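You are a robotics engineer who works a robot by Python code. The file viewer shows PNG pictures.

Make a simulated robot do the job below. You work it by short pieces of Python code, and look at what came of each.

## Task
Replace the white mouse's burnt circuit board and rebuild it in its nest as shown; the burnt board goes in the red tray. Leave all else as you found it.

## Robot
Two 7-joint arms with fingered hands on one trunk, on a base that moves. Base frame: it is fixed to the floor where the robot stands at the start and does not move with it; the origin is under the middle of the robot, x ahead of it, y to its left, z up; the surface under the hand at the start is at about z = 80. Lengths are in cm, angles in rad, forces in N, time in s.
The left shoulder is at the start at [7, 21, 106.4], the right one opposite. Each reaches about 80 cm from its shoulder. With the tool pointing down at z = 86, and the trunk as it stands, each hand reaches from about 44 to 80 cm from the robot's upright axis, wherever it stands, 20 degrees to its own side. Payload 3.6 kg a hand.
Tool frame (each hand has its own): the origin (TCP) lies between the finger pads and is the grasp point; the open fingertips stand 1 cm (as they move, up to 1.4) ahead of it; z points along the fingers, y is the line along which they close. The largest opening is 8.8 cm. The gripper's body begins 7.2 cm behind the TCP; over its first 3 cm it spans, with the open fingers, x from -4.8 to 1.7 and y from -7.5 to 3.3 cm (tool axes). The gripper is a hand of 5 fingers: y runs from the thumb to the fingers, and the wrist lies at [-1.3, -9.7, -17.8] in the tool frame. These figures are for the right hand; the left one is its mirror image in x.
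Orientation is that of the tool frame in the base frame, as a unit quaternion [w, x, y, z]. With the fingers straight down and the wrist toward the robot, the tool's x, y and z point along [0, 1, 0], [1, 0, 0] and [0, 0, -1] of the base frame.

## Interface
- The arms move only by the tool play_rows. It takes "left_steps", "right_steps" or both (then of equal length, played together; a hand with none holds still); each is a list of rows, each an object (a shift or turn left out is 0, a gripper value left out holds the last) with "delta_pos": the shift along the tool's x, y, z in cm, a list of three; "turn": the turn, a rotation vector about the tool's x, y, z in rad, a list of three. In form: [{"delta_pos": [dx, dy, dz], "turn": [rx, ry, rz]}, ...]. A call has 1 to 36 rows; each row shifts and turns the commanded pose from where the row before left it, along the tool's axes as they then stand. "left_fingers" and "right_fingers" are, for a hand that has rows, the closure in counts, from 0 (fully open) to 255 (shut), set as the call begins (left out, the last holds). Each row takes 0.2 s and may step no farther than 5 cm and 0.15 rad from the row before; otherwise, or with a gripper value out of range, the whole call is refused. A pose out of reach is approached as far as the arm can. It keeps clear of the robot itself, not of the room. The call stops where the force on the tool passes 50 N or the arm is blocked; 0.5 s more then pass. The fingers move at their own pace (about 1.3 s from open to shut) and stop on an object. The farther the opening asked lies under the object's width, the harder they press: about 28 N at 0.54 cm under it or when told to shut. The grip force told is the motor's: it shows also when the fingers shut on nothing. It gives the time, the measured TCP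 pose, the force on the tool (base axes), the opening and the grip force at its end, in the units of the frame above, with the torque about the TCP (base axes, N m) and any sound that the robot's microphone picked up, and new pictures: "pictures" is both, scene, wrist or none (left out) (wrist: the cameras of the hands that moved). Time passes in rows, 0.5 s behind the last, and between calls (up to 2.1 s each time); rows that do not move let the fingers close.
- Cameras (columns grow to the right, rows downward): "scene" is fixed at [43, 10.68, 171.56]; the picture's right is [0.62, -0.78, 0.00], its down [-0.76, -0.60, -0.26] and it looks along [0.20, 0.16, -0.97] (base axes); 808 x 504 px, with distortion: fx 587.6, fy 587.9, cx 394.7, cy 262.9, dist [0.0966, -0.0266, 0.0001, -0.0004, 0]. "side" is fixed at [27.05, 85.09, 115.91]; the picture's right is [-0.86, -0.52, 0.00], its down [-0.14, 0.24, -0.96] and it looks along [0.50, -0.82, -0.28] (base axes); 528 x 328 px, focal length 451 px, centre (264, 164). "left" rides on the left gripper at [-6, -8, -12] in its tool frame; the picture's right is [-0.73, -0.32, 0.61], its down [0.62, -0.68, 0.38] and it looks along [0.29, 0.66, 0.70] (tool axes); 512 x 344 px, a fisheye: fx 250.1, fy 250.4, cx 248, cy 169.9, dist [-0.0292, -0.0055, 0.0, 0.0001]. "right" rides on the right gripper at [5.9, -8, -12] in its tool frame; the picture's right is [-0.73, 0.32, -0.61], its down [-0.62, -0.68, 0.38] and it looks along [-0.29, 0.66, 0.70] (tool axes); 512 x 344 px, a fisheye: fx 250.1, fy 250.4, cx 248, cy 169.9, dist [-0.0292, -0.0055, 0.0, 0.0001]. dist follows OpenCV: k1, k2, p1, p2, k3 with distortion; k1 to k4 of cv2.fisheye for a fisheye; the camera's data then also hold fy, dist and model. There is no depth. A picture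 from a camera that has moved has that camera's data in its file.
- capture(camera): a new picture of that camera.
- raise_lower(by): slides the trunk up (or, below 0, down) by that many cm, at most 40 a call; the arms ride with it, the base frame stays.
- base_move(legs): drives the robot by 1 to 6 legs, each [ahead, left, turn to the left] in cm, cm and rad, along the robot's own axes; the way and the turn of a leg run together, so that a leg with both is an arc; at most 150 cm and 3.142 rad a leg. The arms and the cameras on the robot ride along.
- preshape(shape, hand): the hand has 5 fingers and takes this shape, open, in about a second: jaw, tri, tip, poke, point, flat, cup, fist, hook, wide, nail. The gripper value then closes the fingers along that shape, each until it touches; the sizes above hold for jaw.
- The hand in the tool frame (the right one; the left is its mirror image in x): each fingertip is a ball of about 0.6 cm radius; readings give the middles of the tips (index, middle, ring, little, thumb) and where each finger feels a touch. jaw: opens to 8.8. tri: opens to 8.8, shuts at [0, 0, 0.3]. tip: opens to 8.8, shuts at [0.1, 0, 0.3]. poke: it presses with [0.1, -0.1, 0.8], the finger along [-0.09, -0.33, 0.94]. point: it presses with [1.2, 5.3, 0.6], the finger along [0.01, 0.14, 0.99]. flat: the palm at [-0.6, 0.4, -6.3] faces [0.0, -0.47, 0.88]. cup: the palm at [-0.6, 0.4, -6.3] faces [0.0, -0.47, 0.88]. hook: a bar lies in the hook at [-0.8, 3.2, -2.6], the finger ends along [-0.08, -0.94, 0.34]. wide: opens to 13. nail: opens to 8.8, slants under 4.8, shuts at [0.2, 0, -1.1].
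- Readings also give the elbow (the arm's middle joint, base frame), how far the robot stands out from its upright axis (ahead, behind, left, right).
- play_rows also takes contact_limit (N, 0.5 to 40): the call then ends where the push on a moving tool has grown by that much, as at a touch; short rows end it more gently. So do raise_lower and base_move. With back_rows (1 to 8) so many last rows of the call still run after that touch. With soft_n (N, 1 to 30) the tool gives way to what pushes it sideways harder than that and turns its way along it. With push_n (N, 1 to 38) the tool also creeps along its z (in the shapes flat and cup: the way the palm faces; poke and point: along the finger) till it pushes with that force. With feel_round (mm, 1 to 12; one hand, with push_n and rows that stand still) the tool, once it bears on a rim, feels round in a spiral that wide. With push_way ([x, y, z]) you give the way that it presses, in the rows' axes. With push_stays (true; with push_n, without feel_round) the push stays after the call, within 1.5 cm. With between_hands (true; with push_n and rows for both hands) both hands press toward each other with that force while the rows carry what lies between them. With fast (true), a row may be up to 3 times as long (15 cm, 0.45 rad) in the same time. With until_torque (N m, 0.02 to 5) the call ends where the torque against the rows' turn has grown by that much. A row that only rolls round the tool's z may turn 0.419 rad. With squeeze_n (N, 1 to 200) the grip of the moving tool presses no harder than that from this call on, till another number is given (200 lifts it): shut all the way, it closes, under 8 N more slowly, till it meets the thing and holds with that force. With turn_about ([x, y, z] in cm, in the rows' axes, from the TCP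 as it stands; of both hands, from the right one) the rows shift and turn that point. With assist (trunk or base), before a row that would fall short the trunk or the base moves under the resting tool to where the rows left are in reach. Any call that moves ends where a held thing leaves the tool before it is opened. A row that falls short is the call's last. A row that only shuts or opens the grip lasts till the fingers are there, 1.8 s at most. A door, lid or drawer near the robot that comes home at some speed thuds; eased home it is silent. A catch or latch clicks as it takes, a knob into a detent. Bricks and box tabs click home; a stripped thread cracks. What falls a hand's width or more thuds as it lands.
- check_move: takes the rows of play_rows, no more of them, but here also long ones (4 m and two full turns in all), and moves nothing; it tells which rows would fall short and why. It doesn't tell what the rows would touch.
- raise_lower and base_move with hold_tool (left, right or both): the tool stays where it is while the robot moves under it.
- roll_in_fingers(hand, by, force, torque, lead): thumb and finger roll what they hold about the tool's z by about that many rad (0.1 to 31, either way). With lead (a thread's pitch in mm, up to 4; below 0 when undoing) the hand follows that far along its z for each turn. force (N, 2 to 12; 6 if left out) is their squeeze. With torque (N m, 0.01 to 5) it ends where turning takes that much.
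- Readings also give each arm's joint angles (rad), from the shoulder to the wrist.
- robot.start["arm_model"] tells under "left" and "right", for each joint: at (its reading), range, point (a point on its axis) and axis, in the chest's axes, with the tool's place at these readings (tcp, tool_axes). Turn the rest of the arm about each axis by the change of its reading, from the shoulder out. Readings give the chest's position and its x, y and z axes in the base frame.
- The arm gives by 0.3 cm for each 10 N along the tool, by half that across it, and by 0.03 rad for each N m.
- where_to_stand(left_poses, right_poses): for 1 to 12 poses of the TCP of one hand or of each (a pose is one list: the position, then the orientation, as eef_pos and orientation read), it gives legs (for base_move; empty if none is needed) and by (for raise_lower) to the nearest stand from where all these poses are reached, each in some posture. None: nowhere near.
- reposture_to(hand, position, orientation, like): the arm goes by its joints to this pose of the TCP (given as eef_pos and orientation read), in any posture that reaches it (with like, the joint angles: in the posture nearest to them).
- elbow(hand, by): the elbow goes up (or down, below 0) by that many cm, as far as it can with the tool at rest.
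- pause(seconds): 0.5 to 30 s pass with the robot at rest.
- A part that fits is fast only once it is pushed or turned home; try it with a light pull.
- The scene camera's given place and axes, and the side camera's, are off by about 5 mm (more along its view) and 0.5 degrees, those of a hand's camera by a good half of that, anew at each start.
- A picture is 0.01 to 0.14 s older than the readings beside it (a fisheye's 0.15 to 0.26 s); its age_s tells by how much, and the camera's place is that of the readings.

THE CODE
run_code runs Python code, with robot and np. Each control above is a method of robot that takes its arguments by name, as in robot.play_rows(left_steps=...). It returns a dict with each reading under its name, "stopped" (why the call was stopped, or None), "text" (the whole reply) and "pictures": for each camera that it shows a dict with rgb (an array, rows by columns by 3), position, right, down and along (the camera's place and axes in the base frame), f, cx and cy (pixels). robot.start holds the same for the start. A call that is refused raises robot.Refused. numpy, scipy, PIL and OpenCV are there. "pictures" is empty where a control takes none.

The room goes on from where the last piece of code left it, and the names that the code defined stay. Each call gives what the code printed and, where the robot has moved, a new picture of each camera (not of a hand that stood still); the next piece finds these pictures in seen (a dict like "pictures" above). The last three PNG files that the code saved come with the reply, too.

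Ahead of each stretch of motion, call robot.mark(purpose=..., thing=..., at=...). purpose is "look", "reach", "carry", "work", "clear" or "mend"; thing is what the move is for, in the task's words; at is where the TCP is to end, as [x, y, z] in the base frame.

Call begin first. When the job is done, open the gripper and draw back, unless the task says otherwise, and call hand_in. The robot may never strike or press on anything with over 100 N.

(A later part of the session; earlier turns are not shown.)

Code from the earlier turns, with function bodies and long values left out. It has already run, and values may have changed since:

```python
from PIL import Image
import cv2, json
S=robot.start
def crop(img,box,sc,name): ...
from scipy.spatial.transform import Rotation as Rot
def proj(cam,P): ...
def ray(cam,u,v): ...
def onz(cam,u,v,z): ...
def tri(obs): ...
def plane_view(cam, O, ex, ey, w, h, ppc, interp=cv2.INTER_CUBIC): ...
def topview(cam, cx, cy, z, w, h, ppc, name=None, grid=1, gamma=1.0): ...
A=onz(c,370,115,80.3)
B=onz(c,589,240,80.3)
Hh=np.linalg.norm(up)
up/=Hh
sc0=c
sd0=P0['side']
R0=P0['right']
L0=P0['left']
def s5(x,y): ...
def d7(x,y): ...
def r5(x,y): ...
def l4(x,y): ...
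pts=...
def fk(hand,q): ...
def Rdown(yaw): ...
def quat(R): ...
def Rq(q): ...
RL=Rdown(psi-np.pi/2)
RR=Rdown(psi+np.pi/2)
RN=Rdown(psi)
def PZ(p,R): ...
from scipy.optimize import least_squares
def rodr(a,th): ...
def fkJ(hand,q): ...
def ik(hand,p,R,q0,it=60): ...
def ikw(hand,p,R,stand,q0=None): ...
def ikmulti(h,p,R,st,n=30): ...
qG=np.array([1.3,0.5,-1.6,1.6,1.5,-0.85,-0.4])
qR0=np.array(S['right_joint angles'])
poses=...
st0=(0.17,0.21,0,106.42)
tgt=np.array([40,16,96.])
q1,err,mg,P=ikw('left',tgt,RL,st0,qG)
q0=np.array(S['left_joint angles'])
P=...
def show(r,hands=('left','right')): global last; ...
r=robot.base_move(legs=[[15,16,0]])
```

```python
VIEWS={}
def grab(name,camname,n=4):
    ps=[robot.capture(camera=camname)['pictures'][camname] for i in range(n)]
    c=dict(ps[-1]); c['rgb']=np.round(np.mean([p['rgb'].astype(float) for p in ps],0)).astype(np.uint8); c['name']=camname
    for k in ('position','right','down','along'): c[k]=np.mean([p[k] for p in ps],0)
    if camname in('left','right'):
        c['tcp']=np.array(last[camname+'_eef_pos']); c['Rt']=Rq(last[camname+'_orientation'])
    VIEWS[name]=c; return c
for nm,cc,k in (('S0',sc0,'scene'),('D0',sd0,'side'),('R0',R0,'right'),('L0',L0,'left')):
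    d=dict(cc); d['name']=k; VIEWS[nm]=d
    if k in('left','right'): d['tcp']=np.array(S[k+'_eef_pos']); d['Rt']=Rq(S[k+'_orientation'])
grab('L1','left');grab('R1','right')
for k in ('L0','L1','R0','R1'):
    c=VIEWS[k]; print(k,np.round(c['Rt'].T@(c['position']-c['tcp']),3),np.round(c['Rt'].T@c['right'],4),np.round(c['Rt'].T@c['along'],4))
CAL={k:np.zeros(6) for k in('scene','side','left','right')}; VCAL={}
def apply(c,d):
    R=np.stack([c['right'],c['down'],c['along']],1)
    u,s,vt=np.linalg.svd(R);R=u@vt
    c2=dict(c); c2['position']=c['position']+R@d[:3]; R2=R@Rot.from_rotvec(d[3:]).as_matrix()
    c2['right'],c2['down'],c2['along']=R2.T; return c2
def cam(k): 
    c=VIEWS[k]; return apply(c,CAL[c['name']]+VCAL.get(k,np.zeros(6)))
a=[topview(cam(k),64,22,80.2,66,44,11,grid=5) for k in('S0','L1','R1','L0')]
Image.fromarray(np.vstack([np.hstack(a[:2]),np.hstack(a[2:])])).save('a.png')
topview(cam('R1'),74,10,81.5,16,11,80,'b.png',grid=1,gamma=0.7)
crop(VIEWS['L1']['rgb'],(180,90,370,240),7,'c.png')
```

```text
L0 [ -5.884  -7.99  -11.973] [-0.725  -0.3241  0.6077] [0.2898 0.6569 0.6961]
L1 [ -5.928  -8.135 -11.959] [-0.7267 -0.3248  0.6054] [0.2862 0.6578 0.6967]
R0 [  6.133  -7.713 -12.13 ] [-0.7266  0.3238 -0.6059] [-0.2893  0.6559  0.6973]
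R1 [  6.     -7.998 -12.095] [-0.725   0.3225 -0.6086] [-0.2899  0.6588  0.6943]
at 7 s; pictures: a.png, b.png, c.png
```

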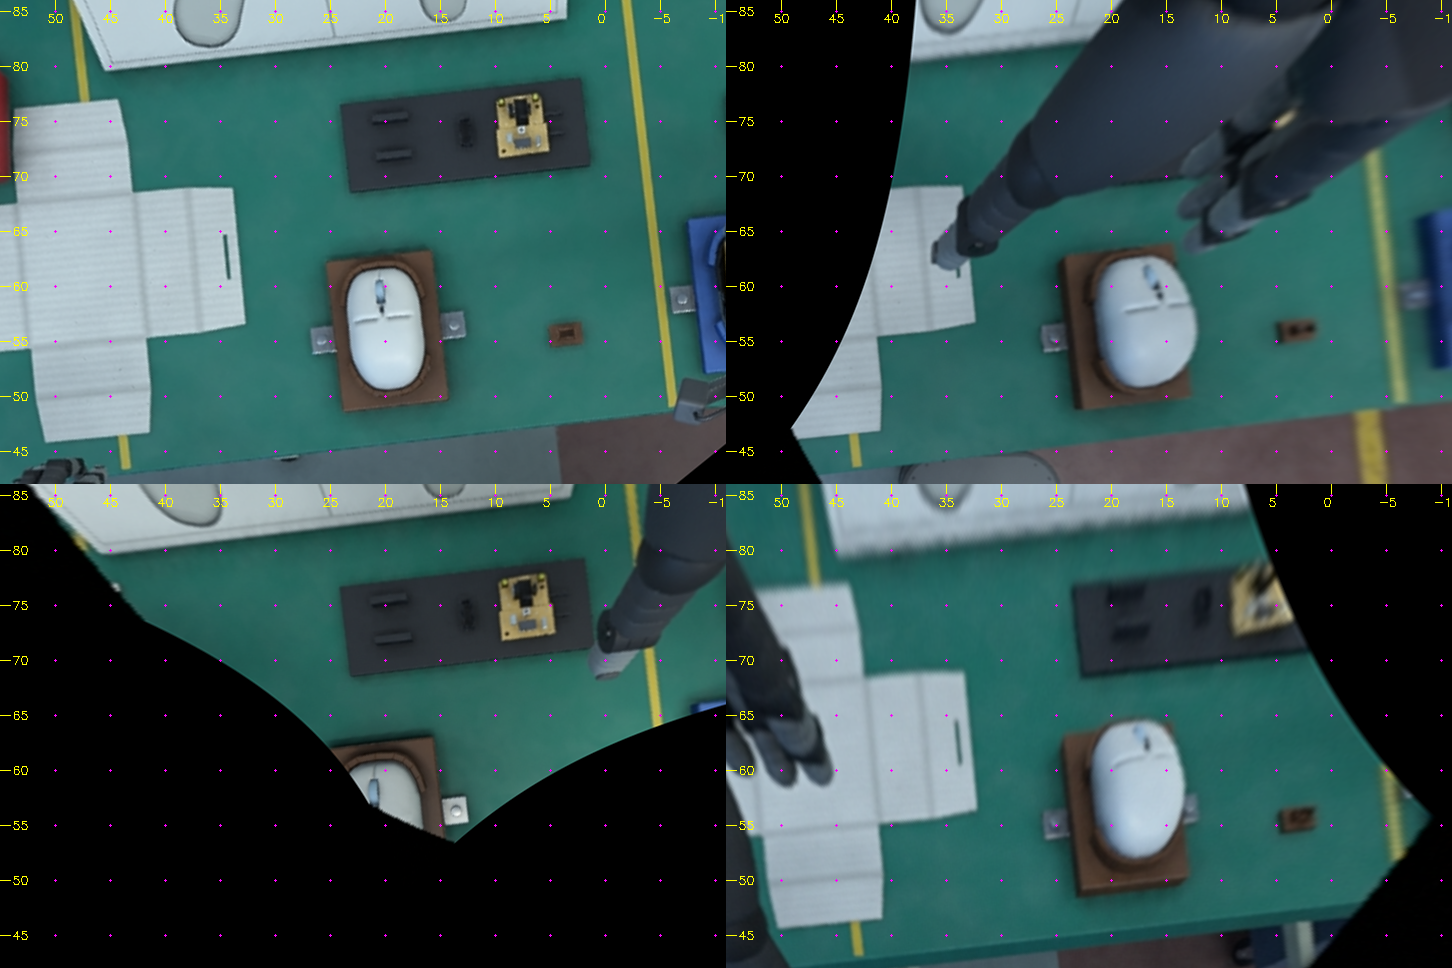

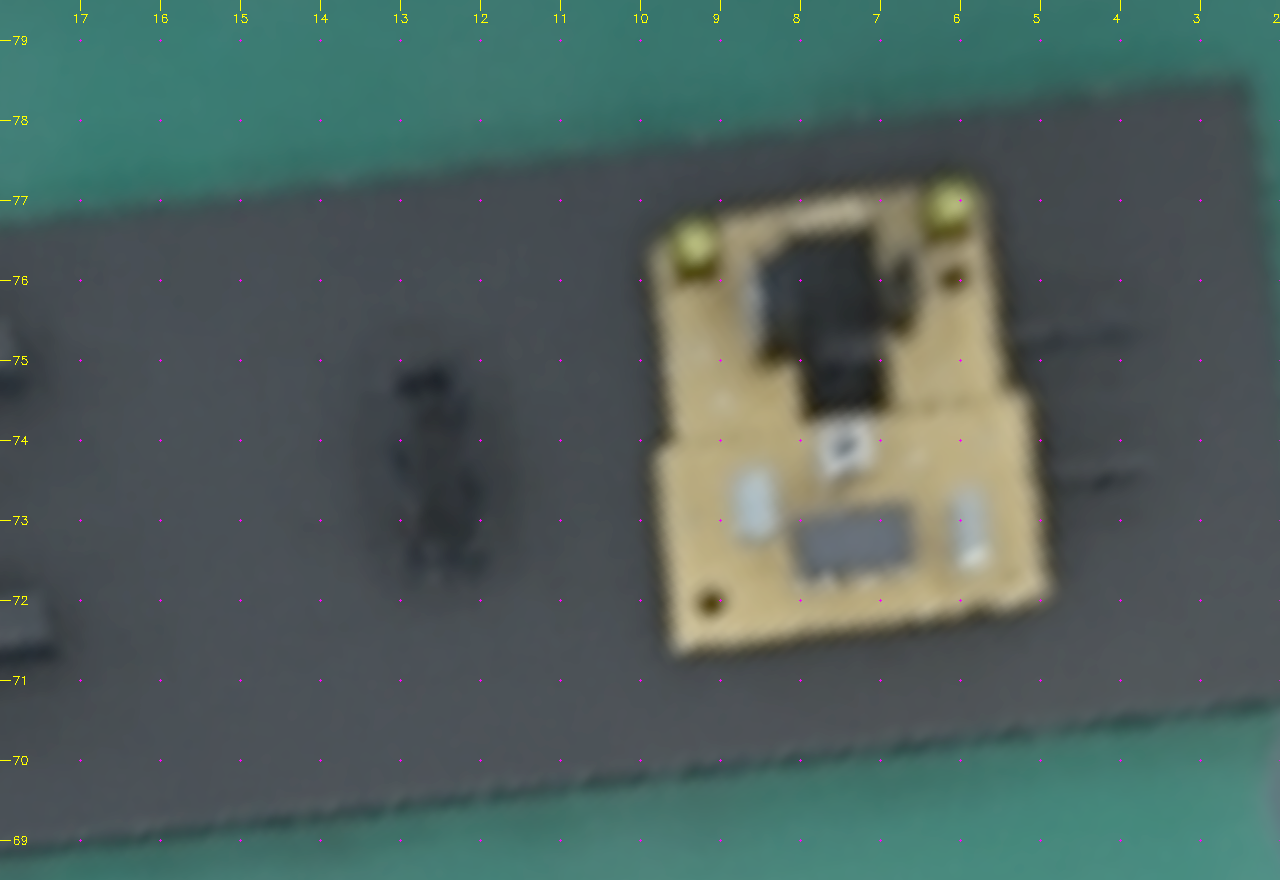

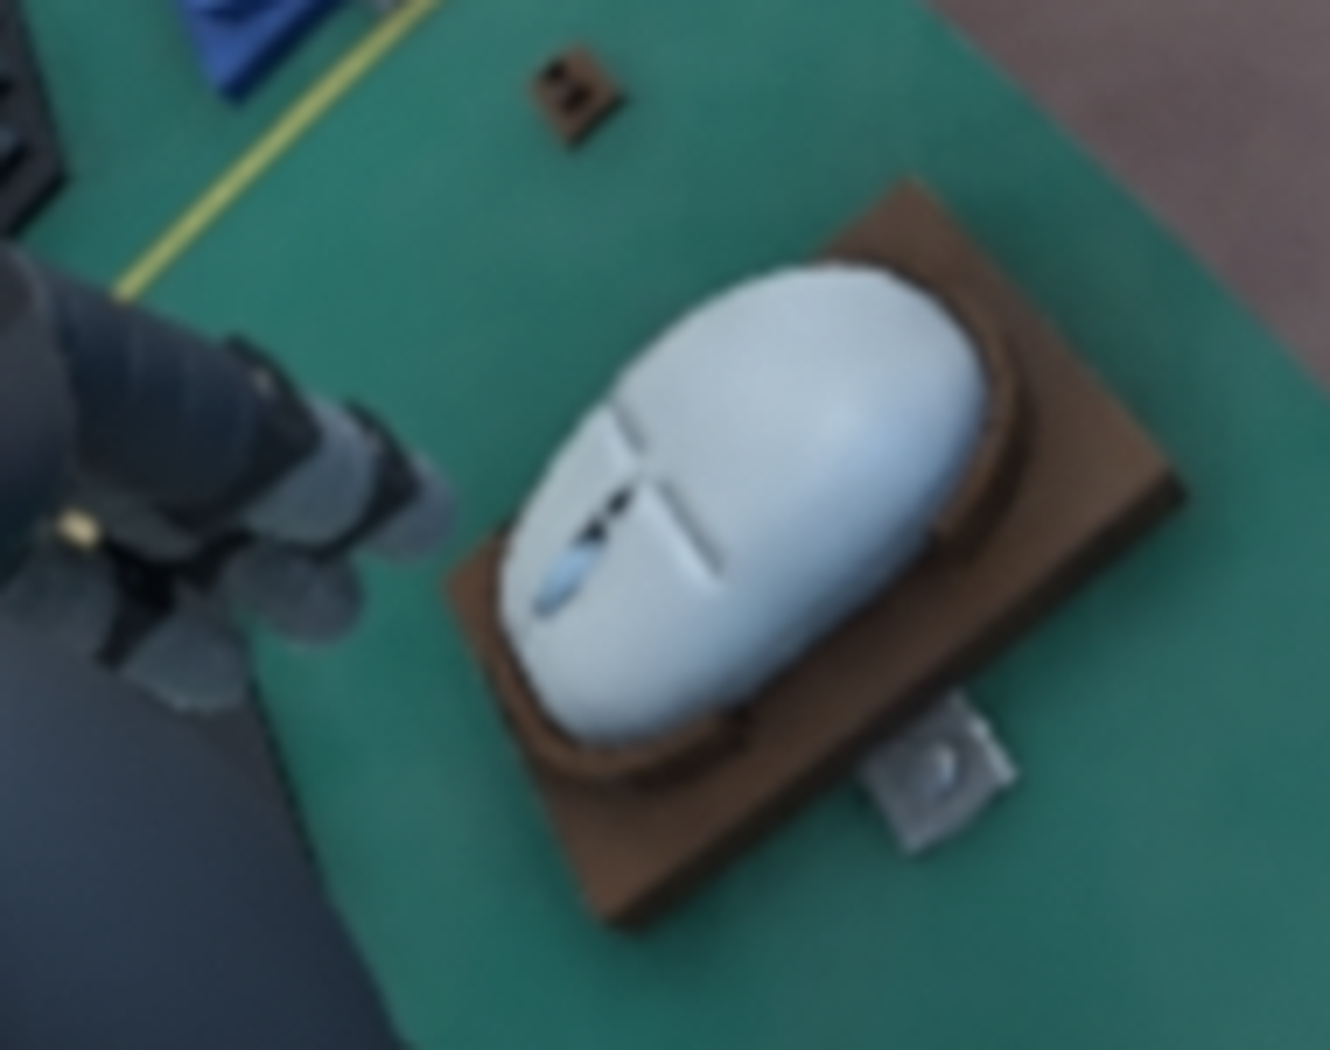

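```python
MOUNT={'left':(np.array([-5.95,-8.0,-12.0]),np.array([[-0.7260,-0.3240,0.6066],[0.6236,-0.6806,0.3840],[0.2885,0.6570,0.6965]])),
       'right':(np.array([5.95,-8.0,-12.0]),np.array([[-0.7260,0.3240,-0.6066],[-0.6236,-0.6806,0.3840],[-0.2885,0.6570,0.6965]]))}
def nominal(c):
    if c['name'] not in MOUNT: return c
    p,M=MOUNT[c['name']]; d=dict(c); d['position']=c['tcp']+c['Rt']@p
    d['right'],d['down'],d['along']=[c['Rt']@m for m in M]; return d
def cam(k):
    c=VIEWS[k]; return apply(nominal(c),CAL[c['name']]+VCAL.get(k,np.zeros(6)))
def gray(im): return im.astype(np.float32)@np.float32([0.5,0.25,0.25])
def visible(c,P,margin=6):
    d=np.array(P)-c['position']; d/=np.linalg.norm(d)
    if d@c['along']<0.5: return False
    u,v=proj(c,P)[0];H,W=c['rgb'].shape[:2]
    return margin<u<W-margin and margin<v<H-margin
def match(cr,ct,P,ex,ey,size=2.4,search=0.9,ppc=20):
    a=gray(plane_view(cr,P,ex,ey,size,size,ppc)); b=gray(plane_view(ct,P,ex,ey,size+2*search,size+2*search,ppc))
    a=cv2.GaussianBlur(a,(0,0),1.5);b=cv2.GaussianBlur(b,(0,0),1.5)
    m=cv2.matchTemplate(b,a,cv2.TM_CCOEFF_NORMED); j,i=np.unravel_index(m.argmax(),m.shape)
    if not(0<i<m.shape[1]-1 and 0<j<m.shape[0]-1): return None,0
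    g=np.array([m[j,i+1]-m[j,i-1],m[j+1,i]-m[j-1,i]])/2
    Hs=np.array([[m[j,i+1]+m[j,i-1]-2*m[j,i],(m[j+1,i+1]+m[j-1,i-1]-m[j+1,i-1]-m[j-1,i+1])/4],[0,m[j+1,i]+m[j-1,i]-2*m[j,i]]]);Hs[1,0]=Hs[0,1]
    d=-np.linalg.solve(Hs,g); d=np.clip(d,-1,1)
    dx=(i+d[0]-(m.shape[1]-1)/2)/ppc;dy=(j+d[1]-(m.shape[0]-1)/2)/ppc
    return np.array(P)+dx*np.array(ex)+dy*np.array(ey),m[j,i]
FE={} # name: dict(P,ex,ey,size,uv in S0)
def addfe(name,P,ex=(0,-1,0),ey=(-1,0,0),size=2.4,grp='table'):
    FE[name]=dict(P=np.array(P,float),ex=np.array(ex,float),ey=np.array(ey,float),size=size,obs={'S0':proj(cam('S0'),P)[0]},grp=grp)
for i,p in enumerate([(69,33.9),(56.6,32.8),(46.7,41.4),(45.8,50.9),(55.3,41.7),(68.6,43.1),(76.9,44.4),(64.6,34.6),(60.8,34.3),(46.4,44.1),(54.3,52.3),(67.5,53.6),(53.3,64.1)]): addfe('card%d'%i,[*p,80.2],size=2.2)
for i,p in enumerate([(54.0,26.6),(56.2,26.8),(55.4,12.7),(57.7,12.9)]): addfe('tab%d'%i,[*p,80.25],size=1.6)
addfe('tabL',[55.1,25.8,80.4],size=1.4);addfe('tabR',[56.4,13.7,80.4],size=1.4)
for i,p in enumerate([(68.5,23.15),(76.4,24.05),(71.0,1.3),(78.8,2.2)]): addfe('mat%d'%i,[*p,80.4],size=2.2)
addfe('yel1',[43.5,43.8,80],size=2.0)
addfe('brd',[74.3,7.45,81.5],size=6,grp='o')
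sex=(B-A)/np.linalg.norm(B-A); Oc=(A+B)/2+up*Hh*0.58
for i,(x,y) in enumerate([(85,400),(450,400),(812,400),(1175,400),(815,80),(1178,80),(245,580),(640,540),(960,560),(1335,550),(590,290),(960,230),(1340,240),(870,710),(1020,710),(1480,90),(1120,400)]):
    addfe('sign%d'%i,Oc+sex*(x/36-22)-up*(y/36-11),sex,-up,size=4.0 if y in(580,540,560,550,290,230,240) else 2.6,grp='sign')
nrm=np.cross(sex,up)
def onplane(c,u,v,O,n):
    D=ray(c,u,v); return c['position']+D*((np.array(O)-c['position'])@n)/(D@n)
for i,(u,v) in enumerate([(433,122),(543,186)]): addfe('signb%d'%i,onplane(sc0,u,v,Oc,nrm),sex,-up,size=8,grp='sign')
def automatch(k,thr=0.9,search=0.9,names=None):
    ct=cam(k);cr=cam('S0');n=0
    for nm,f in FE.items():
        if names and nm not in names: continue
        if not visible(ct,f['P']) or 'ex' not in f: continue
        Pn=onplane(cr,*f['obs']['S0'],f['P'],np.cross(f['ex'],f['ey']))
        Q,s=match(cr,ct,Pn,f['ex'],f['ey'],f['size'],search)
        f['obs'].pop(k,None)
        if s>thr: f['obs'][k]=proj(ct,Q)[0];n+=1
    return n
def BA(verbose=True):
    names=[n for n,f in FE.items() if len(f['obs'])>1]; cams=list(CAL); views=[k for k in VIEWS if VIEWS[k]['name'] in MOUNT and any(k in FE[n]['obs'] for n in names)]
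    allv=[k for k in VIEWS if any(k in FE[n]['obs'] for n in names)]
    nom={k:nominal(VIEWS[k]) for k in allv}
    idx={k:[i for i,n in enumerate(names) if k in FE[n]['obs']] for k in allv}
    ob={k:np.array([FE[names[i]]['obs'][k] for i in idx[k]]) for k in allv}
    x0=np.r_[np.concatenate([CAL[c] for c in cams]),np.concatenate([VCAL.get(k,np.zeros(6)) for k in views]),np.concatenate([FE[n]['P'] for n in names])]
    sig={'scene':np.array([.4,.4,.8,.008,.008,.008]),'side':np.array([.4,.4,.8,.008,.008,.008]),'left':np.array([.25,.25,.4,.005,.005,.005]),'right':np.array([.25,.25,.4,.005,.005,.005])}
    sv=np.array([.04,.04,.04,.0015,.0015,.0015])
    def un(x):
        C={c:x[6*i:6*i+6] for i,c in enumerate(cams)};o=6*len(cams)
        Vv={k:x[o+6*i:o+6*i+6] for i,k in enumerate(views)};o+=6*len(views)
        return C,Vv,x[o:].reshape(-1,3)
    def res(x,raw=False):
        C,Vv,Pp=un(x);out=[];rw={}
        for k in allv:
            c=apply(nom[k],C[nom[k]['name']]+Vv.get(k,0)); e=proj(c,Pp[idx[k]])-ob[k]; rw[k]=e
            e=e/0.25; n=np.linalg.norm(e,axis=1,keepdims=True)+1e-9; e=e/n*np.sqrt(4*np.log1p(n*n/4))
            out.append(e.ravel())
        if raw: return rw
        out+=[C[c]/sig[c] for c in cams]+[Vv[k]/sv for k in views]
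        return np.concatenate(out)
    s=least_squares(res,x0,method='trf',x_scale='jac',max_nfev=40)
    C,Vv,Pp=un(s.x);CAL.update(C);VCAL.update(Vv)
    for n,p in zip(names,Pp):FE[n]['P']=p
    if verbose:
        for c in cams: print(c,np.round(C[c][:3],2),np.round(C[c][3:],4))
        for k,e in res(s.x,True).items(): print(k,len(e),'med %.2f max %.2f'%(np.median(np.linalg.norm(e,axis=1)),np.linalg.norm(e,axis=1).max()),np.round(Vv[k],3) if k in Vv else '')
for it in range(2):
    print([automatch(k,thr=0.85) for k in('D0','L0','L1','R0','R1')]); BA(it==1)
for n,f in FE.items(): print(n,np.round(f['P'],2),list(f['obs']))
```

```text
[27, 24, 9, 7, 15]
[29, 24, 9, 7, 15]
scene [ 0.07  0.1  -0.43] [-0.0018  0.0068 -0.0058]
side [-0.04  0.22 -1.01] [ 0.0024 -0.0002 -0.0016]
left [ 0.06 -0.14  0.17] [-0.0008  0.0005  0.0002]
right [0.42 0.07 0.64] [-0.0018 -0.0009 -0.0019]
S0 41 med 0.06 max 1.46 
D0 29 med 0.05 max 0.75 
R0 7 med 0.14 max 0.38 [-0.011 -0.017  0.007  0.    -0.    -0.   ]
L0 24 med 0.12 max 0.23 [-0.004  0.003  0.01  -0.    -0.    -0.   ]
L1 9 med 0.05 max 0.19 [ 0.005 -0.006 -0.009  0.     0.     0.   ]
R1 15 med 0.08 max 0.32 [ 0.022  0.019 -0.001 -0.     0.     0.   ]
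card0 [69.28 33.27 79.96] ['S0', 'D0', 'L0', 'L1']
card1 [56.78 32.1  79.93] ['S0', 'D0', 'L0', 'L1']
card2 [46.81 40.7  79.88] ['S0', 'L0', 'L1']
card3 [45.86 50.23 79.88] ['S0', 'L0']
card4 [55.45 41.03 79.93] ['S0', 'D0', 'L0', 'L1']
card5 [68.84 42.51 79.93] ['S0', 'D0', 'L0']
card6 [77.18 43.85 79.95] ['S0', 'D0', 'L0']
card7 [64.84 33.96 79.9 ] ['S0', 'D0', 'L0']
card8 [61.02 33.65 79.93] ['S0', 'D0', 'L0']
card9 [46.49 43.42 79.9 ] ['S0', 'L0', 'L1']
card10 [54.39 51.68 79.9 ] ['S0', 'L0']
card11 [67.5 53.6 80.2] ['S0']
card12 [53.3 64.1 80.2] ['S0']
tab0 [54.19 25.85 80.04] ['S0', 'L0', 'L1']
tab1 [56.41 26.07 80.15] ['S0', 'L0', 'L1']
tab2 [55.66 11.89 80.06] ['S0', 'L0', 'R0']
tab3 [57.98 12.09 80.13] ['S0', 'L0', 'R0', 'R1']
tabL [55.29 25.03 80.45] ['S0', 'L1']
tabR [56.4 13.7 80.4] ['S0']
mat0 [68.9  22.51 79.91] ['S0', 'D0', 'L0', 'R0', 'R1']
mat1 [76.88 23.46 80.01] ['S0', 'D0', 'L0', 'R0', 'R1']
mat2 [71.5   0.46 80.1 ] ['S0', 'D0', 'R0']
mat3 [79.53  1.59 79.94] ['S0', 'R0', 'R1']
yel1 [43.58 43.09 79.65] ['S0', 'L0', 'L1']
brd [74.9   6.66 80.95] ['S0', 'R0', 'R1']
sign0 [88.55 44.41 95.45] ['S0', 'D0', 'L0']
sign1 [89.75 34.31 95.41] ['S0', 'D0', 'L0']
sign2 [90.95 24.27 95.38] ['S0', 'D0']
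sign3 [92.15 14.17 95.37] ['S0', 'D0', 'R1']
sign4 [ 95.38  24.76 103.05] ['S0', 'D0']
sign5 [ 96.6   14.64 103.05] ['S0', 'D0']
sign6 [86.61 39.64 91.13] ['S0', 'D0', 'L0']
sign7 [88.46 28.79 92.04] ['S0', 'D0', 'L0']
sign8 [89.25 19.85 91.55] ['S0', 'D0', 'R1']
sign9 [90.63  9.45 91.75] ['S0', 'D0', 'R1']
sign10 [91.73 30.64 98.04] ['S0', 'D0']
sign11 [93.78 20.45 99.46] ['S0', 'D0']
sign12 [94.91  9.84 99.21] ['S0', 'D0', 'R1']
sign13 [86.9  22.09 87.96] ['S0', 'D0', 'L0', 'R1']
sign14 [87.38 17.93 87.96] ['S0', 'D0', 'R1']
sign15 [ 97.46   6.17 102.81] ['S0', 'D0', 'R1']
sign16 [91.97 15.71 95.37] ['S0', 'D0', 'R1']
signb0 [83.58 34.1  84.79] ['S0', 'D0', 'L0', 'R1']
signb1 [85.8  13.77 84.39] ['S0', 'D0', 'R1']
at 7 s; pictures: none, as the robot has not moved
```

```python
def zoom(c,box,s,gamma=1.0):
    im=np.array(Image.fromarray(c['rgb']).crop(box).resize((int((box[2]-box[0])*s),int((box[3]-box[1])*s)),Image.BICUBIC))
    if gamma!=1: im=(255*(im/255.)**gamma).astype(np.uint8)
    return np.ascontiguousarray(im)
def toz(uv,box,s): return (np.array(uv)-box[:2]+.5)*s-.5
def fromz(xy,box,s): return (np.array(xy)+.5)/s-.5+box[:2]
def drawpoly(im,c,P,box,s,col=(255,0,0),closed=True):
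    q=toz(proj(c,P),box,s); cv2.polylines(im,[np.round(q*16).astype(np.int32)],closed,col,1,cv2.LINE_AA,4)
def ball(c,P,r):
    d=P-c['position'];d/=np.linalg.norm(d);a=np.cross(d,[0.3,0.2,1]);a/=np.linalg.norm(a);b=np.cross(d,a);t=np.linspace(0,2*np.pi,24)[:,None]
    return P+r*(np.cos(t)*a+np.sin(t)*b)
out=[]
for k,h,box in(('L1','left',(170,120,320,320)),('R1','right',(180,120,330,320))):
    c=cam(k);im=zoom(c,box,5,0.7)
    for t in last[h+'_fingertips']: drawpoly(im,c,ball(c,c['tcp']+c['Rt']@np.array(t),0.6),box,5)
    out.append(im)
Image.fromarray(np.hstack(out)).save('a.png')
a=[topview(cam('S0'),55.6,19,z,14,17,50,grid=1,gamma=0.8) for z in(81.5,82.7)]
Image.fromarray(np.hstack(a)).save('b.png')
pts['nestFL']+= [(None,*fromz((604,917),(180,90,370,240),7))]
mp={id(sc0):'S0',id(sd0):'D0',id(R0):'R0',id(L0):'L0',id(None):'L1'}
pts['nestRL']+= [(None,*fromz((1172,464),(180,90,370,240),7))]
pts['nestRR']+= [(None,*fromz((910,178),(180,90,370,240),7))]
pts['nestFR']+= [(None,*fromz((444,585),(180,90,370,240),7))]
pts['dpi']+= [(None,*fromz((622,503),(180,90,370,240),7))]
for k,o in pts.items():
    p,e=tri([(cam(mp[id(a)]),u,v) for a,u,v in o]); print(k,np.round(p,2),e)
```

```text
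nestFL [62.15 24.34 81.12] [array([-0.1,  0.6]), array([0.2, 0.6]), array([-0.7, -0.2]), array([-0.7, -0.1])]
nestRL [48.73 22.69 81.08] [array([0.1, 0.9]), array([0.1, 0.1]), array([-1.3,  0.5]), array([-0.6, -0.5])]
nestRR [49.85 13.4  81.1 ] [array([-0.1,  0. ]), array([-0.3,  0.4]), array([-0.2, -0.2]), array([ 0. , -0.6])]
nestFR [63.35 15.03 80.96] [array([-0.2,  0.1]), array([ 0.3, -0.2]), array([ 0.1, -0.1])]
matRL [68.85 22.31 80.22] [array([0.2, 0.3]), array([-0.1, -0. ]), array([-0. , -0.1]), array([-0.1,  0.1])]
matFL [76.75 23.3  80.23] [array([0.1, 0.5]), array([0.1, 0.2]), array([-0. ,  0.3]), array([-0.7, -0.2])]
matRR [71.42  0.61 80.33] [array([-0.1,  0.1]), array([0. , 0.1]), array([ 0.3, -0.2])]
brdRL [71.8   8.78 80.82] [array([0.1, 0.8]), array([-0.6, -0.2]), array([-0.4,  0.1])]
brdRR [72.39  4.28 81.24] [array([ 0.1, -0. ]), array([-0. , -0.1]), array([-0.1,  0.1])]
dpi [57.37 19.1  84.6 ] [array([-0.1, -0.2]), array([-0.3,  0.4]), array([-0.1, -0.6]), array([0.8, 0.2]), array([-0.5, -0.4])]
screwL [55.16 24.92 80.35] [array([-0.1,  0.7]), array([-0.3,  0.1]), array([-0.4, -0.2])]
at 7 s; pictures: a.png, b.png
```

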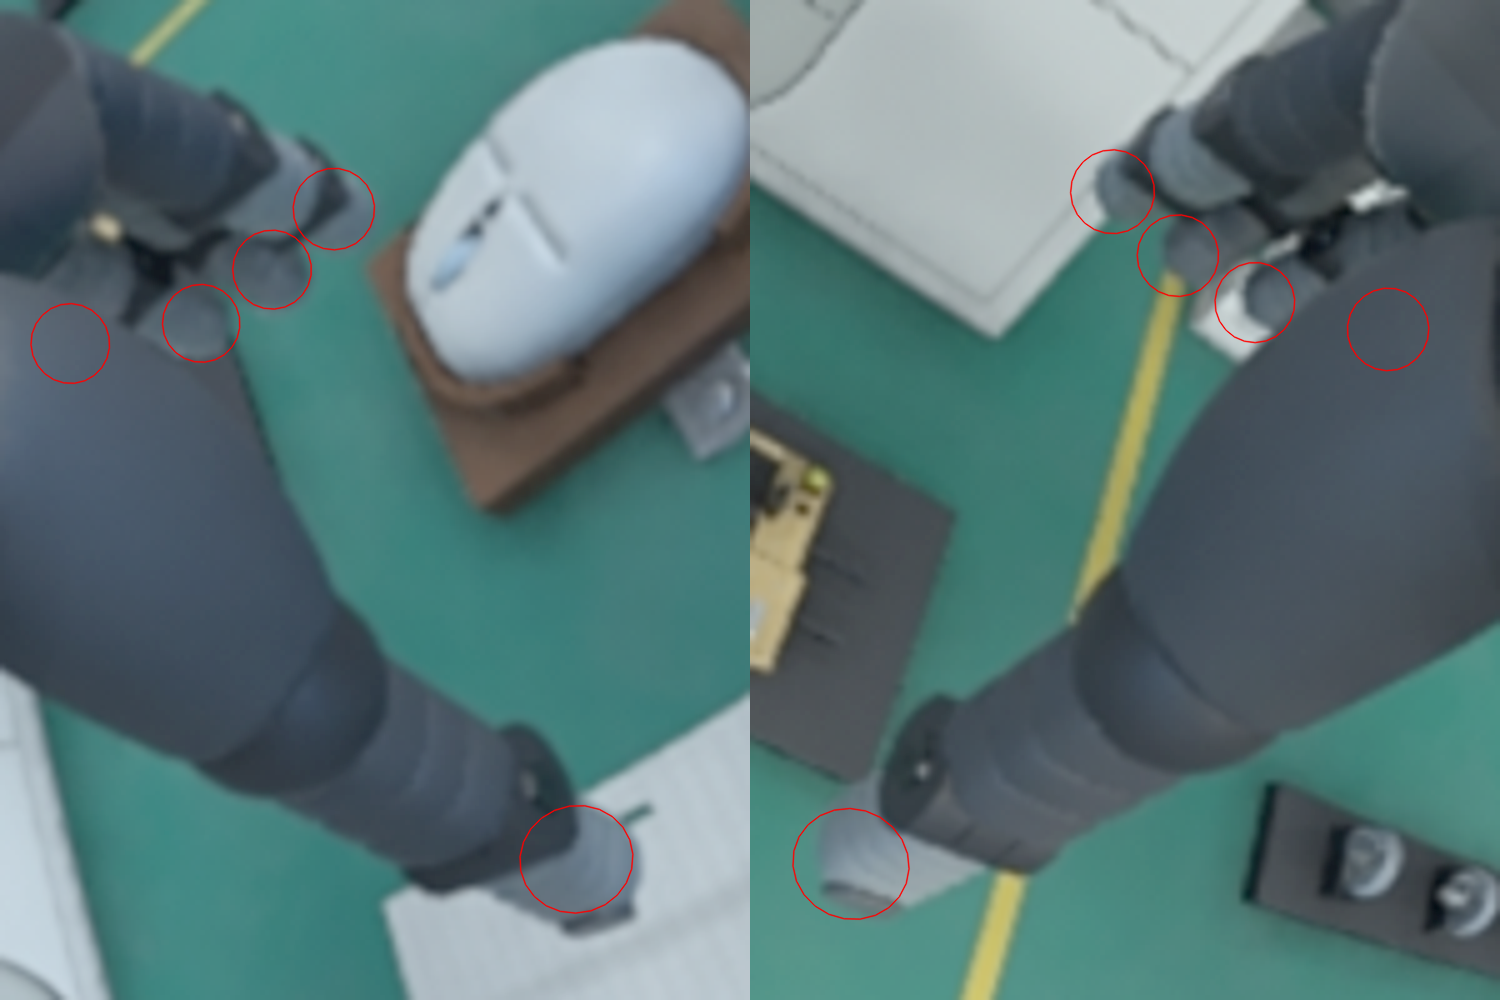

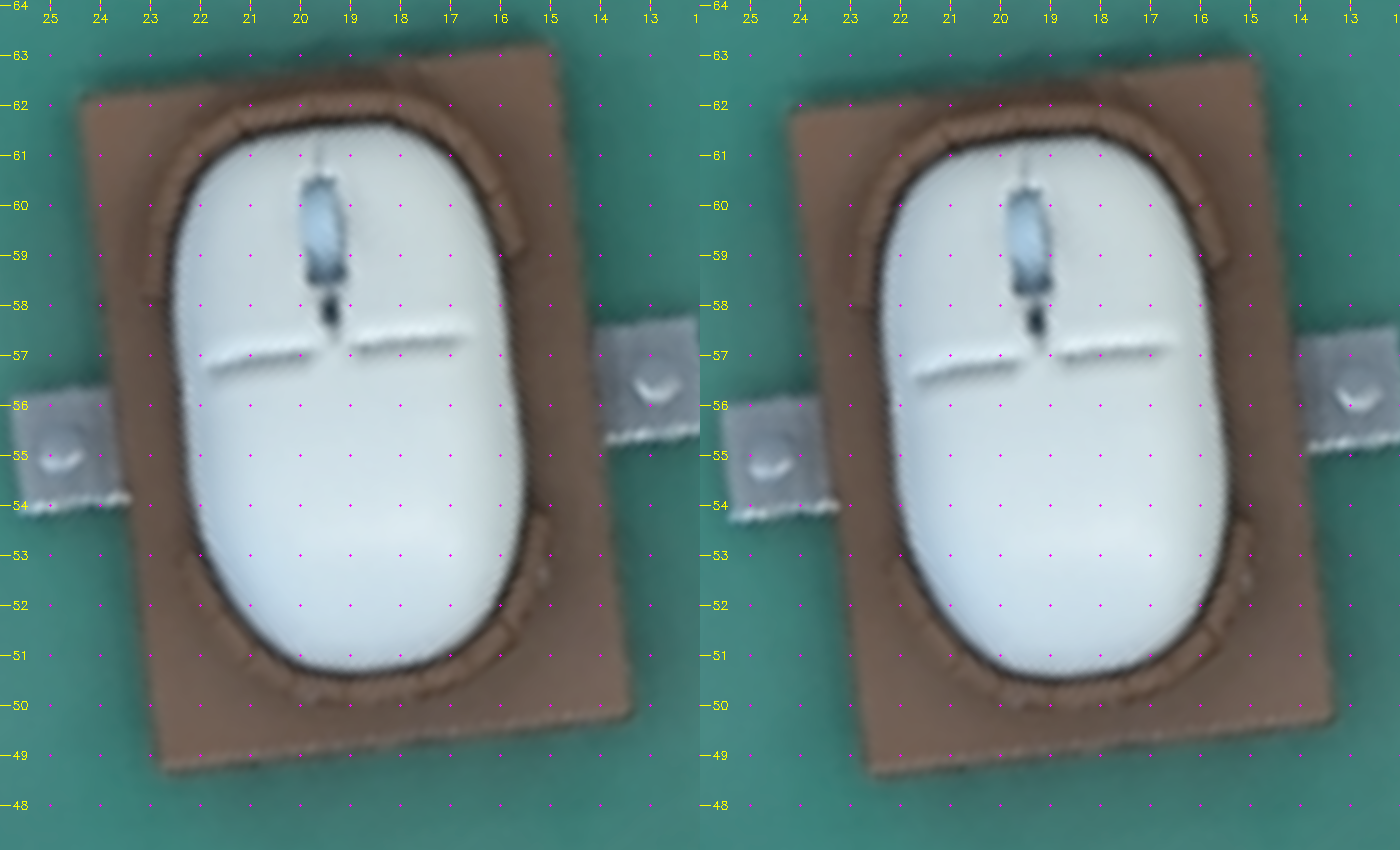

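```python
grab('S1','scene');grab('D1','side')
def tipsim(k,rd,h,s=8,half=45,gamma=0.7):
    c=cam(k);T=np.array(rd[h+'_eef_pos']);R=Rq(rd[h+'_orientation']);uv=proj(c,T)[0].astype(int)
    box=(uv[0]-half,uv[1]-half,uv[0]+half,uv[1]+half);im=zoom(c,box,s,gamma)
    for t in rd[h+'_fingertips']: drawpoly(im,c,ball(c,T+R@np.array(t),0.6),box,s)
    return im
Image.fromarray(np.vstack([np.hstack([tipsim('S0',S,'left'),tipsim('S0',S,'right')]),np.hstack([tipsim('S1',last,'left'),tipsim('D0',S,'right')])])).save('a.png')
a=VIEWS['L1']['rgb'];b=VIEWS['R1']['rgb']
bm=cv2.warpAffine(b,np.float32([[-1,0,496],[0,1,0]]),(512,344))
box=(160,110,320,320)
Image.fromarray(np.hstack([zoom({'rgb':a},box,5,.6),zoom({'rgb':bm},box,5,.6)])).save('b.png')
```

```text
at 7 s; pictures: a.png, b.png
```

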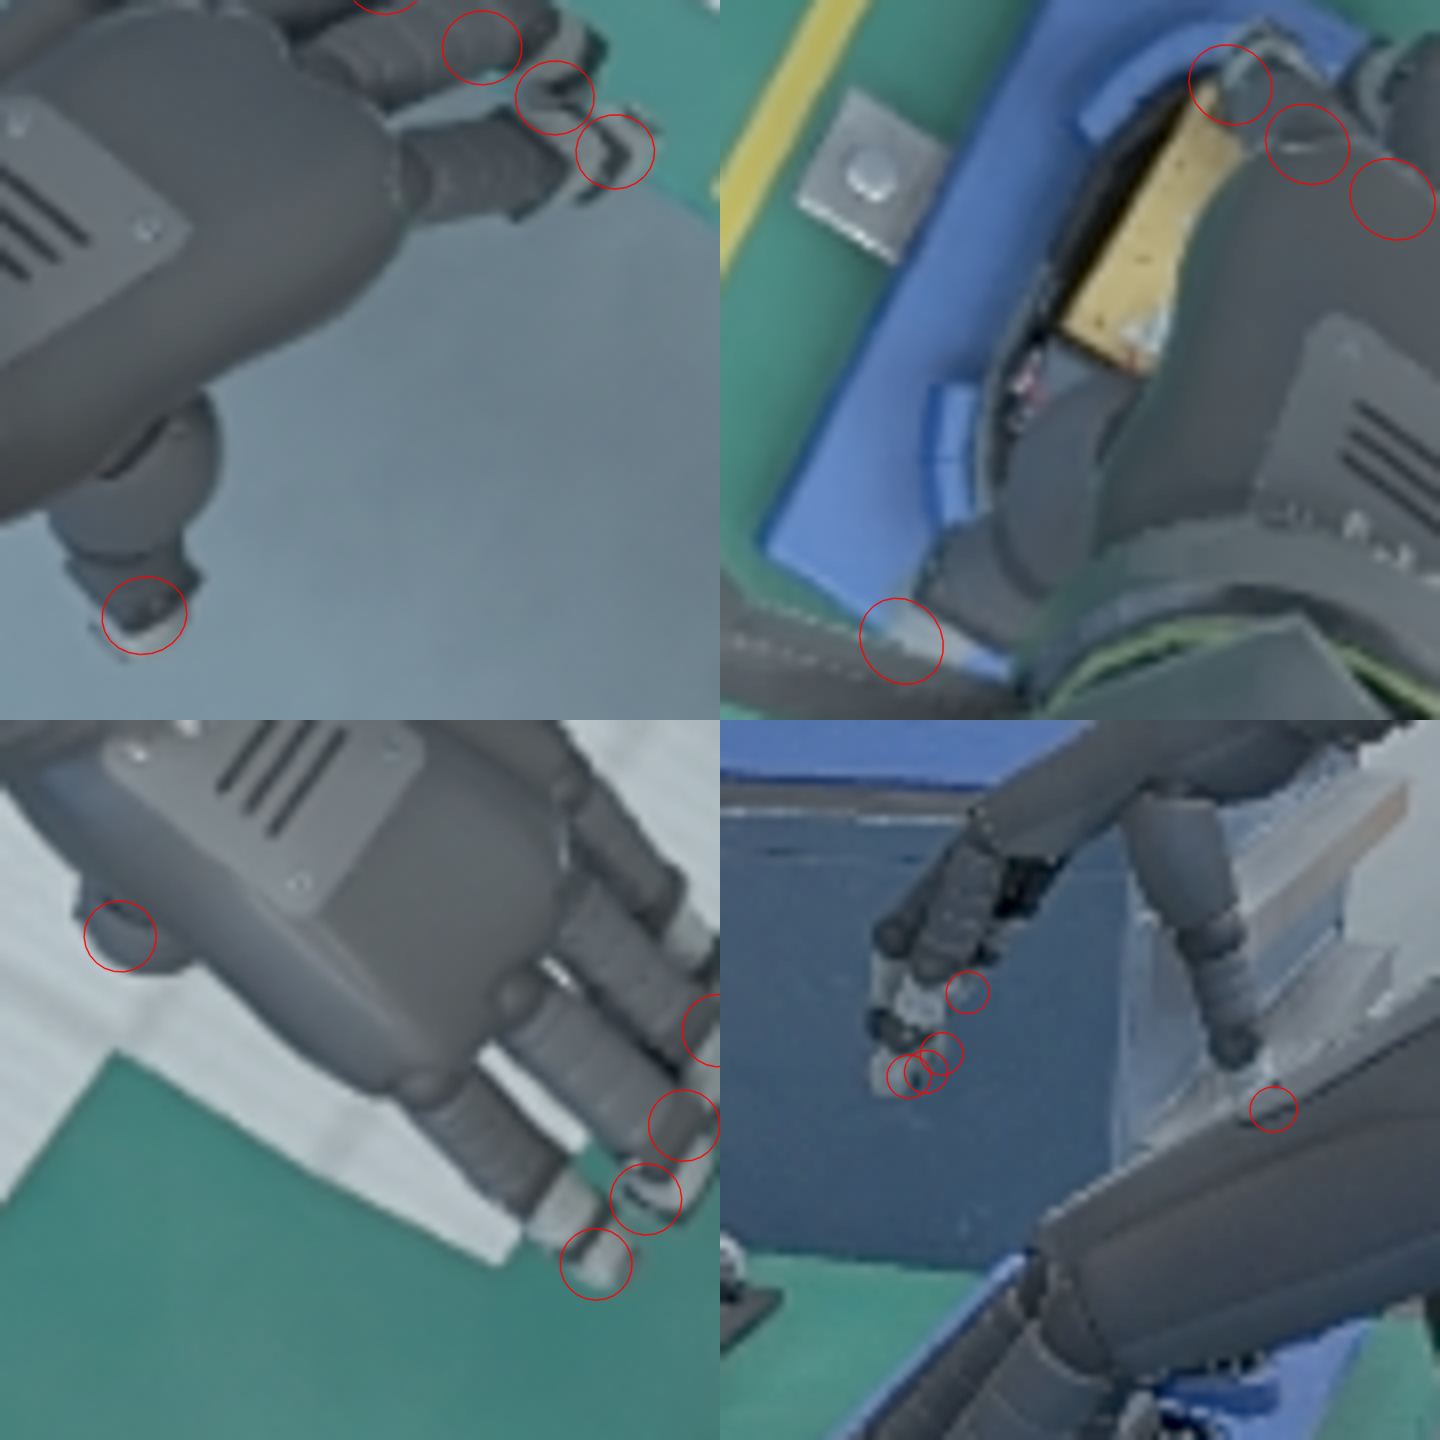

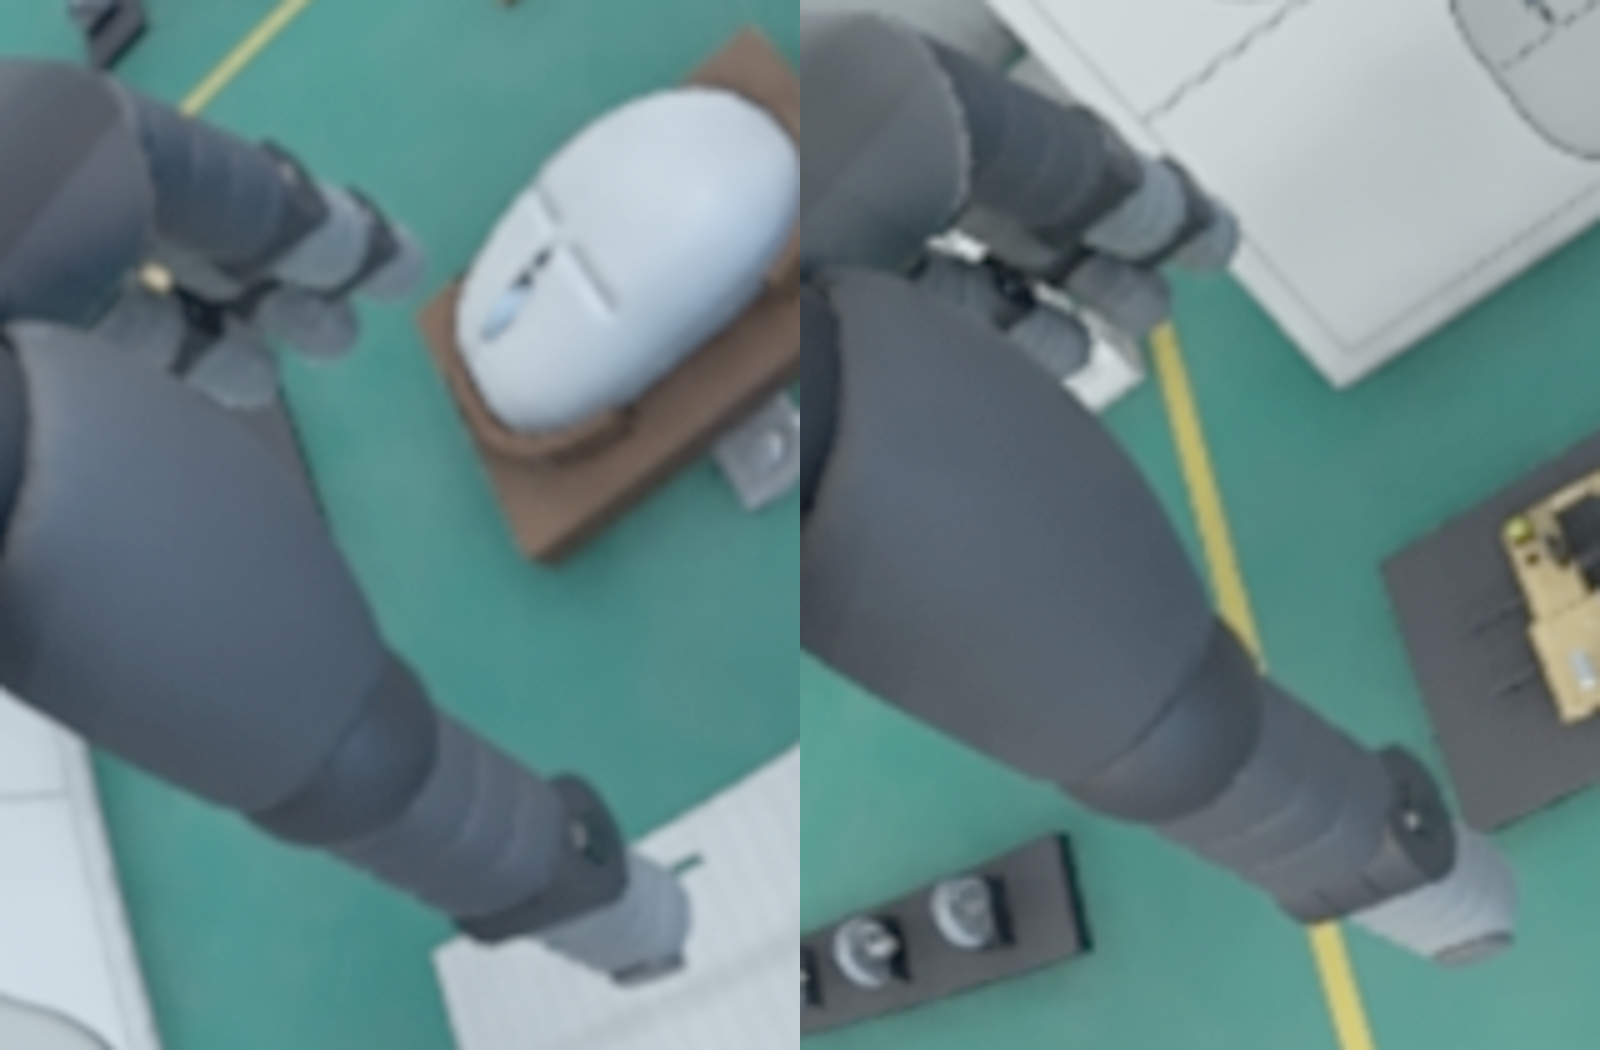

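```python
TIPS={'left':(np.array([[-0.52,4.93,0.17],[0.89,4.98,0.29],[2.27,4.96,0.0],[0,-5.01,0.08]]),np.array([[236.8,161.0],[224.0,173.2],[209.6,184.0],[286.6,293.2]])),
      'right':(np.array([[0.52,4.93,0.17],[-0.89,4.98,0.29],[-2.27,4.96,0.0],[0,-5.01,0.08]]),np.array([[256.5,155.4],[269.7,167.8],[284.5,178.2],[204.0,289.9]]))}
BIAS={'left':np.zeros(6),'right':np.zeros(6)}
def biased(c,b):
    if c['name'] not in MOUNT: return c
    d=dict(c); d['tcp']=c['tcp']+b[:3]; d['Rt']=Rot.from_rotvec(b[3:]).as_matrix()@c['Rt']; return nominal(d)
def cam(k):
    c=VIEWS[k]; n=c['name']
    return apply(biased(c,BIAS.get(n,np.zeros(6))+VCAL.get(k,np.zeros(6))),CAL[n])
VCAL.clear()
def BA(verbose=True):
    names=[n for n,f in FE.items() if len(f['obs'])>1]; cams=list(CAL)
    allv=[k for k in VIEWS if any(k in FE[n]['obs'] for n in names)]; views=[k for k in allv if VIEWS[k]['name'] in MOUNT]
    idx={k:[i for i,n in enumerate(names) if k in FE[n]['obs']] for k in allv}
    ob={k:np.array([FE[names[i]]['obs'][k] for i in idx[k]]) for k in allv}
    x0=np.r_[np.concatenate([CAL[c] for c in cams]),BIAS['right'],np.concatenate([VCAL.get(k,np.zeros(6)) for k in views]),np.concatenate([FE[n]['P'] for n in names])]
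    sig={'scene':np.array([.4,.4,.8,.008,.008,.008]),'side':np.array([.4,.4,.8,.008,.008,.008]),'left':np.array([.25,.25,.4,.005,.005,.005]),'right':np.array([.25,.25,.4,.005,.005,.005])}
    def sv(k): return np.array([.05,.05,.05,.0015,.0015,.0015])*(3 if k in('L0',) else 1)
    def un(x):
        C={c:x[6*i:6*i+6] for i,c in enumerate(cams)};o=6*len(cams); b=x[o:o+6];o+=6
        Vv={k:x[o+6*i:o+6*i+6] for i,k in enumerate(views)};o+=6*len(views)
        return C,b,Vv,x[o:].reshape(-1,3)
    def res(x,raw=False):
        C,b,Vv,Pp=un(x);out=[];rw={}
        for k in allv:
            n=VIEWS[k]['name']
            c=apply(biased(VIEWS[k],(b if n=='right' else np.zeros(6))+Vv.get(k,0)),C[n]); e=proj(c,Pp[idx[k]])-ob[k]; rw[k]=e
            e=e/0.25; n=np.linalg.norm(e,axis=1,keepdims=True)+1e-9; e=e/n*np.sqrt(4*np.log1p(n*n/4))
            out.append(e.ravel())
        for h in TIPS:
            c=dict(VIEWS[h[0].upper()+'1']);c['tcp']=np.zeros(3);c['Rt']=np.eye(3); e=proj(apply(nominal(c),C[h]),TIPS[h][0])-TIPS[h][1]; rw[h]=e; out.append(e.ravel()/1.2)
        if raw: return rw
        out+=[C[c]/sig[c] for c in cams]+[Vv[k]/sv(k) for k in views]+[b/np.array([.3,.3,.3,.004,.004,.004])]
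        return np.concatenate(out)
    s=least_squares(res,x0,method='trf',x_scale='jac',max_nfev=30)
    C,b,Vv,Pp=un(s.x);CAL.update(C);VCAL.update(Vv);BIAS['right']=b
    for n,p in zip(names,Pp):FE[n]['P']=p
    if verbose:
        for c in cams: print(c,np.round(C[c][:3],2),np.round(C[c][3:],4))
        print('bias R',np.round(b,3))
        for k,e in res(s.x,True).items(): print(k,len(e),'med %.2f max %.2f'%(np.median(np.linalg.norm(e,axis=1)),np.linalg.norm(e,axis=1).max()),np.round(Vv[k],3) if k in Vv else '')
BA()
for k,o in pts.items():
    p,e=tri([(cam(mp[id(a)]),u,v) for a,u,v in o]); print(k,np.round(p,2))
print(FE['card0']['P'],FE['card4']['P'])
def pose(h): return np.array(last[h+'_eef_pos'],float),Rq(last[h+'_orientation'])
def rows_between(poses):
    rows=[]
    for (p0,Ra),(p1,Rb) in zip(poses[:-1],poses[1:]):
        rows.append({'delta_pos':[float(a) for a in Ra.T@(p1-p0)],'turn':[float(a) for a in Rot.from_matrix(Ra.T@Rb).as_rotvec()]})
    return rows
def path(p0,R0_,way,R1=None,step=2.5,rstep=0.12,n=None,ease=True,smooth=True,rfrac=(0,1)):
    # way: list of points; corners rounded; returns poses
    P=[np.array(p0,float)]+[np.array(w,float) for w in way]
    if smooth and len(P)>2:
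        for _ in range(3):
            Q=[P[0]]
            for i,(a,b) in enumerate(zip(P[:-1],P[1:])):
                if i>0: Q.append(.75*a+.25*b)
                if i<len(P)-2: Q.append(.25*a+.75*b)
            Q.append(P[-1]);P=Q
    P=np.array(P);d=np.r_[0,np.cumsum(np.linalg.norm(np.diff(P,axis=0),axis=1))]
    R1=R0_ if R1 is None else R1; rv=Rot.from_matrix(R0_.T@R1).as_rotvec(); ang=np.linalg.norm(rv)
    k=1.3 if ease else 1
    if n is None: n=int(max(1,np.ceil(k*d[-1]/step),np.ceil(k*ang/rstep/(rfrac[1]-rfrac[0]))))
    s=np.linspace(0,1,n+1)
    if ease and n>2: s=0.45*s+0.55*(1-np.cos(np.pi*s))/2
    out=[]
    for t in s:
        p=np.array([np.interp(t*d[-1],d,P[:,i]) for i in range(3)]) if d[-1]>0 else P[0]
        tr=np.clip((t-rfrac[0])/(rfrac[1]-rfrac[0]),0,1)
        out.append((p,R0_@Rot.from_rotvec(rv*tr).as_matrix()))
    return out
def mkrows(h,way,R1=None,**kw):
    p0,R0_=pose(h); return rows_between(path(p0,R0_,way,R1,**kw))
def go(h,way,R1=None,fingers=None,play={},**kw):
    a={h+'_steps':mkrows(h,way,R1,**kw)}
    if fingers is not None: a[h+'_fingers']=int(fingers)
    r=robot.play_rows(**a,**play); show(r,(h,)); return r
ZERO={'delta_pos':[0,0,0],'turn':[0,0,0]}
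```

```text
scene [ 0.18  0.12 -0.38] [-0.0019  0.0065 -0.0047]
side [-0.12  0.19 -0.92] [ 0.0011  0.0006 -0.0018]
left [ 0.03 -0.13  0.27] [-0.0003  0.0019  0.0012]
right [0.18 0.23 0.68] [-0.0025 -0.0016 -0.001 ]
bias R [ 0.238 -0.163  0.138  0.     0.001  0.   ]
S0 41 med 0.06 max 1.51 
D0 29 med 0.06 max 0.78 
R0 7 med 0.13 max 0.32 [ 0.01   0.029 -0.004 -0.     0.001  0.   ]
L0 24 med 0.11 max 0.26 [ 0.007 -0.048 -0.014  0.001 -0.     0.001]
L1 9 med 0.06 max 0.20 [-0.007  0.009 -0.001  0.     0.    -0.   ]
R1 15 med 0.07 max 0.25 [-0.003 -0.033  0.008  0.    -0.    -0.   ]
left 4 med 0.52 max 0.77 
right 4 med 0.39 max 0.60 
nestFL [62.2  24.28 81.02]
nestRL [48.78 22.65 81.  ]
nestRR [49.88 13.35 81.02]
nestFR [63.4  14.96 80.86]
matRL [68.91 22.24 80.12]
matFL [76.81 23.22 80.12]
matRR [71.46  0.53 80.2 ]
brdRL [71.85  8.7  80.7 ]
brdRR [72.44  4.2  81.12]
dpi [57.42 19.04 84.51]
screwL [55.21 24.88 80.27]
[69.34975969 33.20131728 79.86383881] [55.51547442 40.98425026 79.85012568]
at 7 s; pictures: none, as the robot has not moved
```

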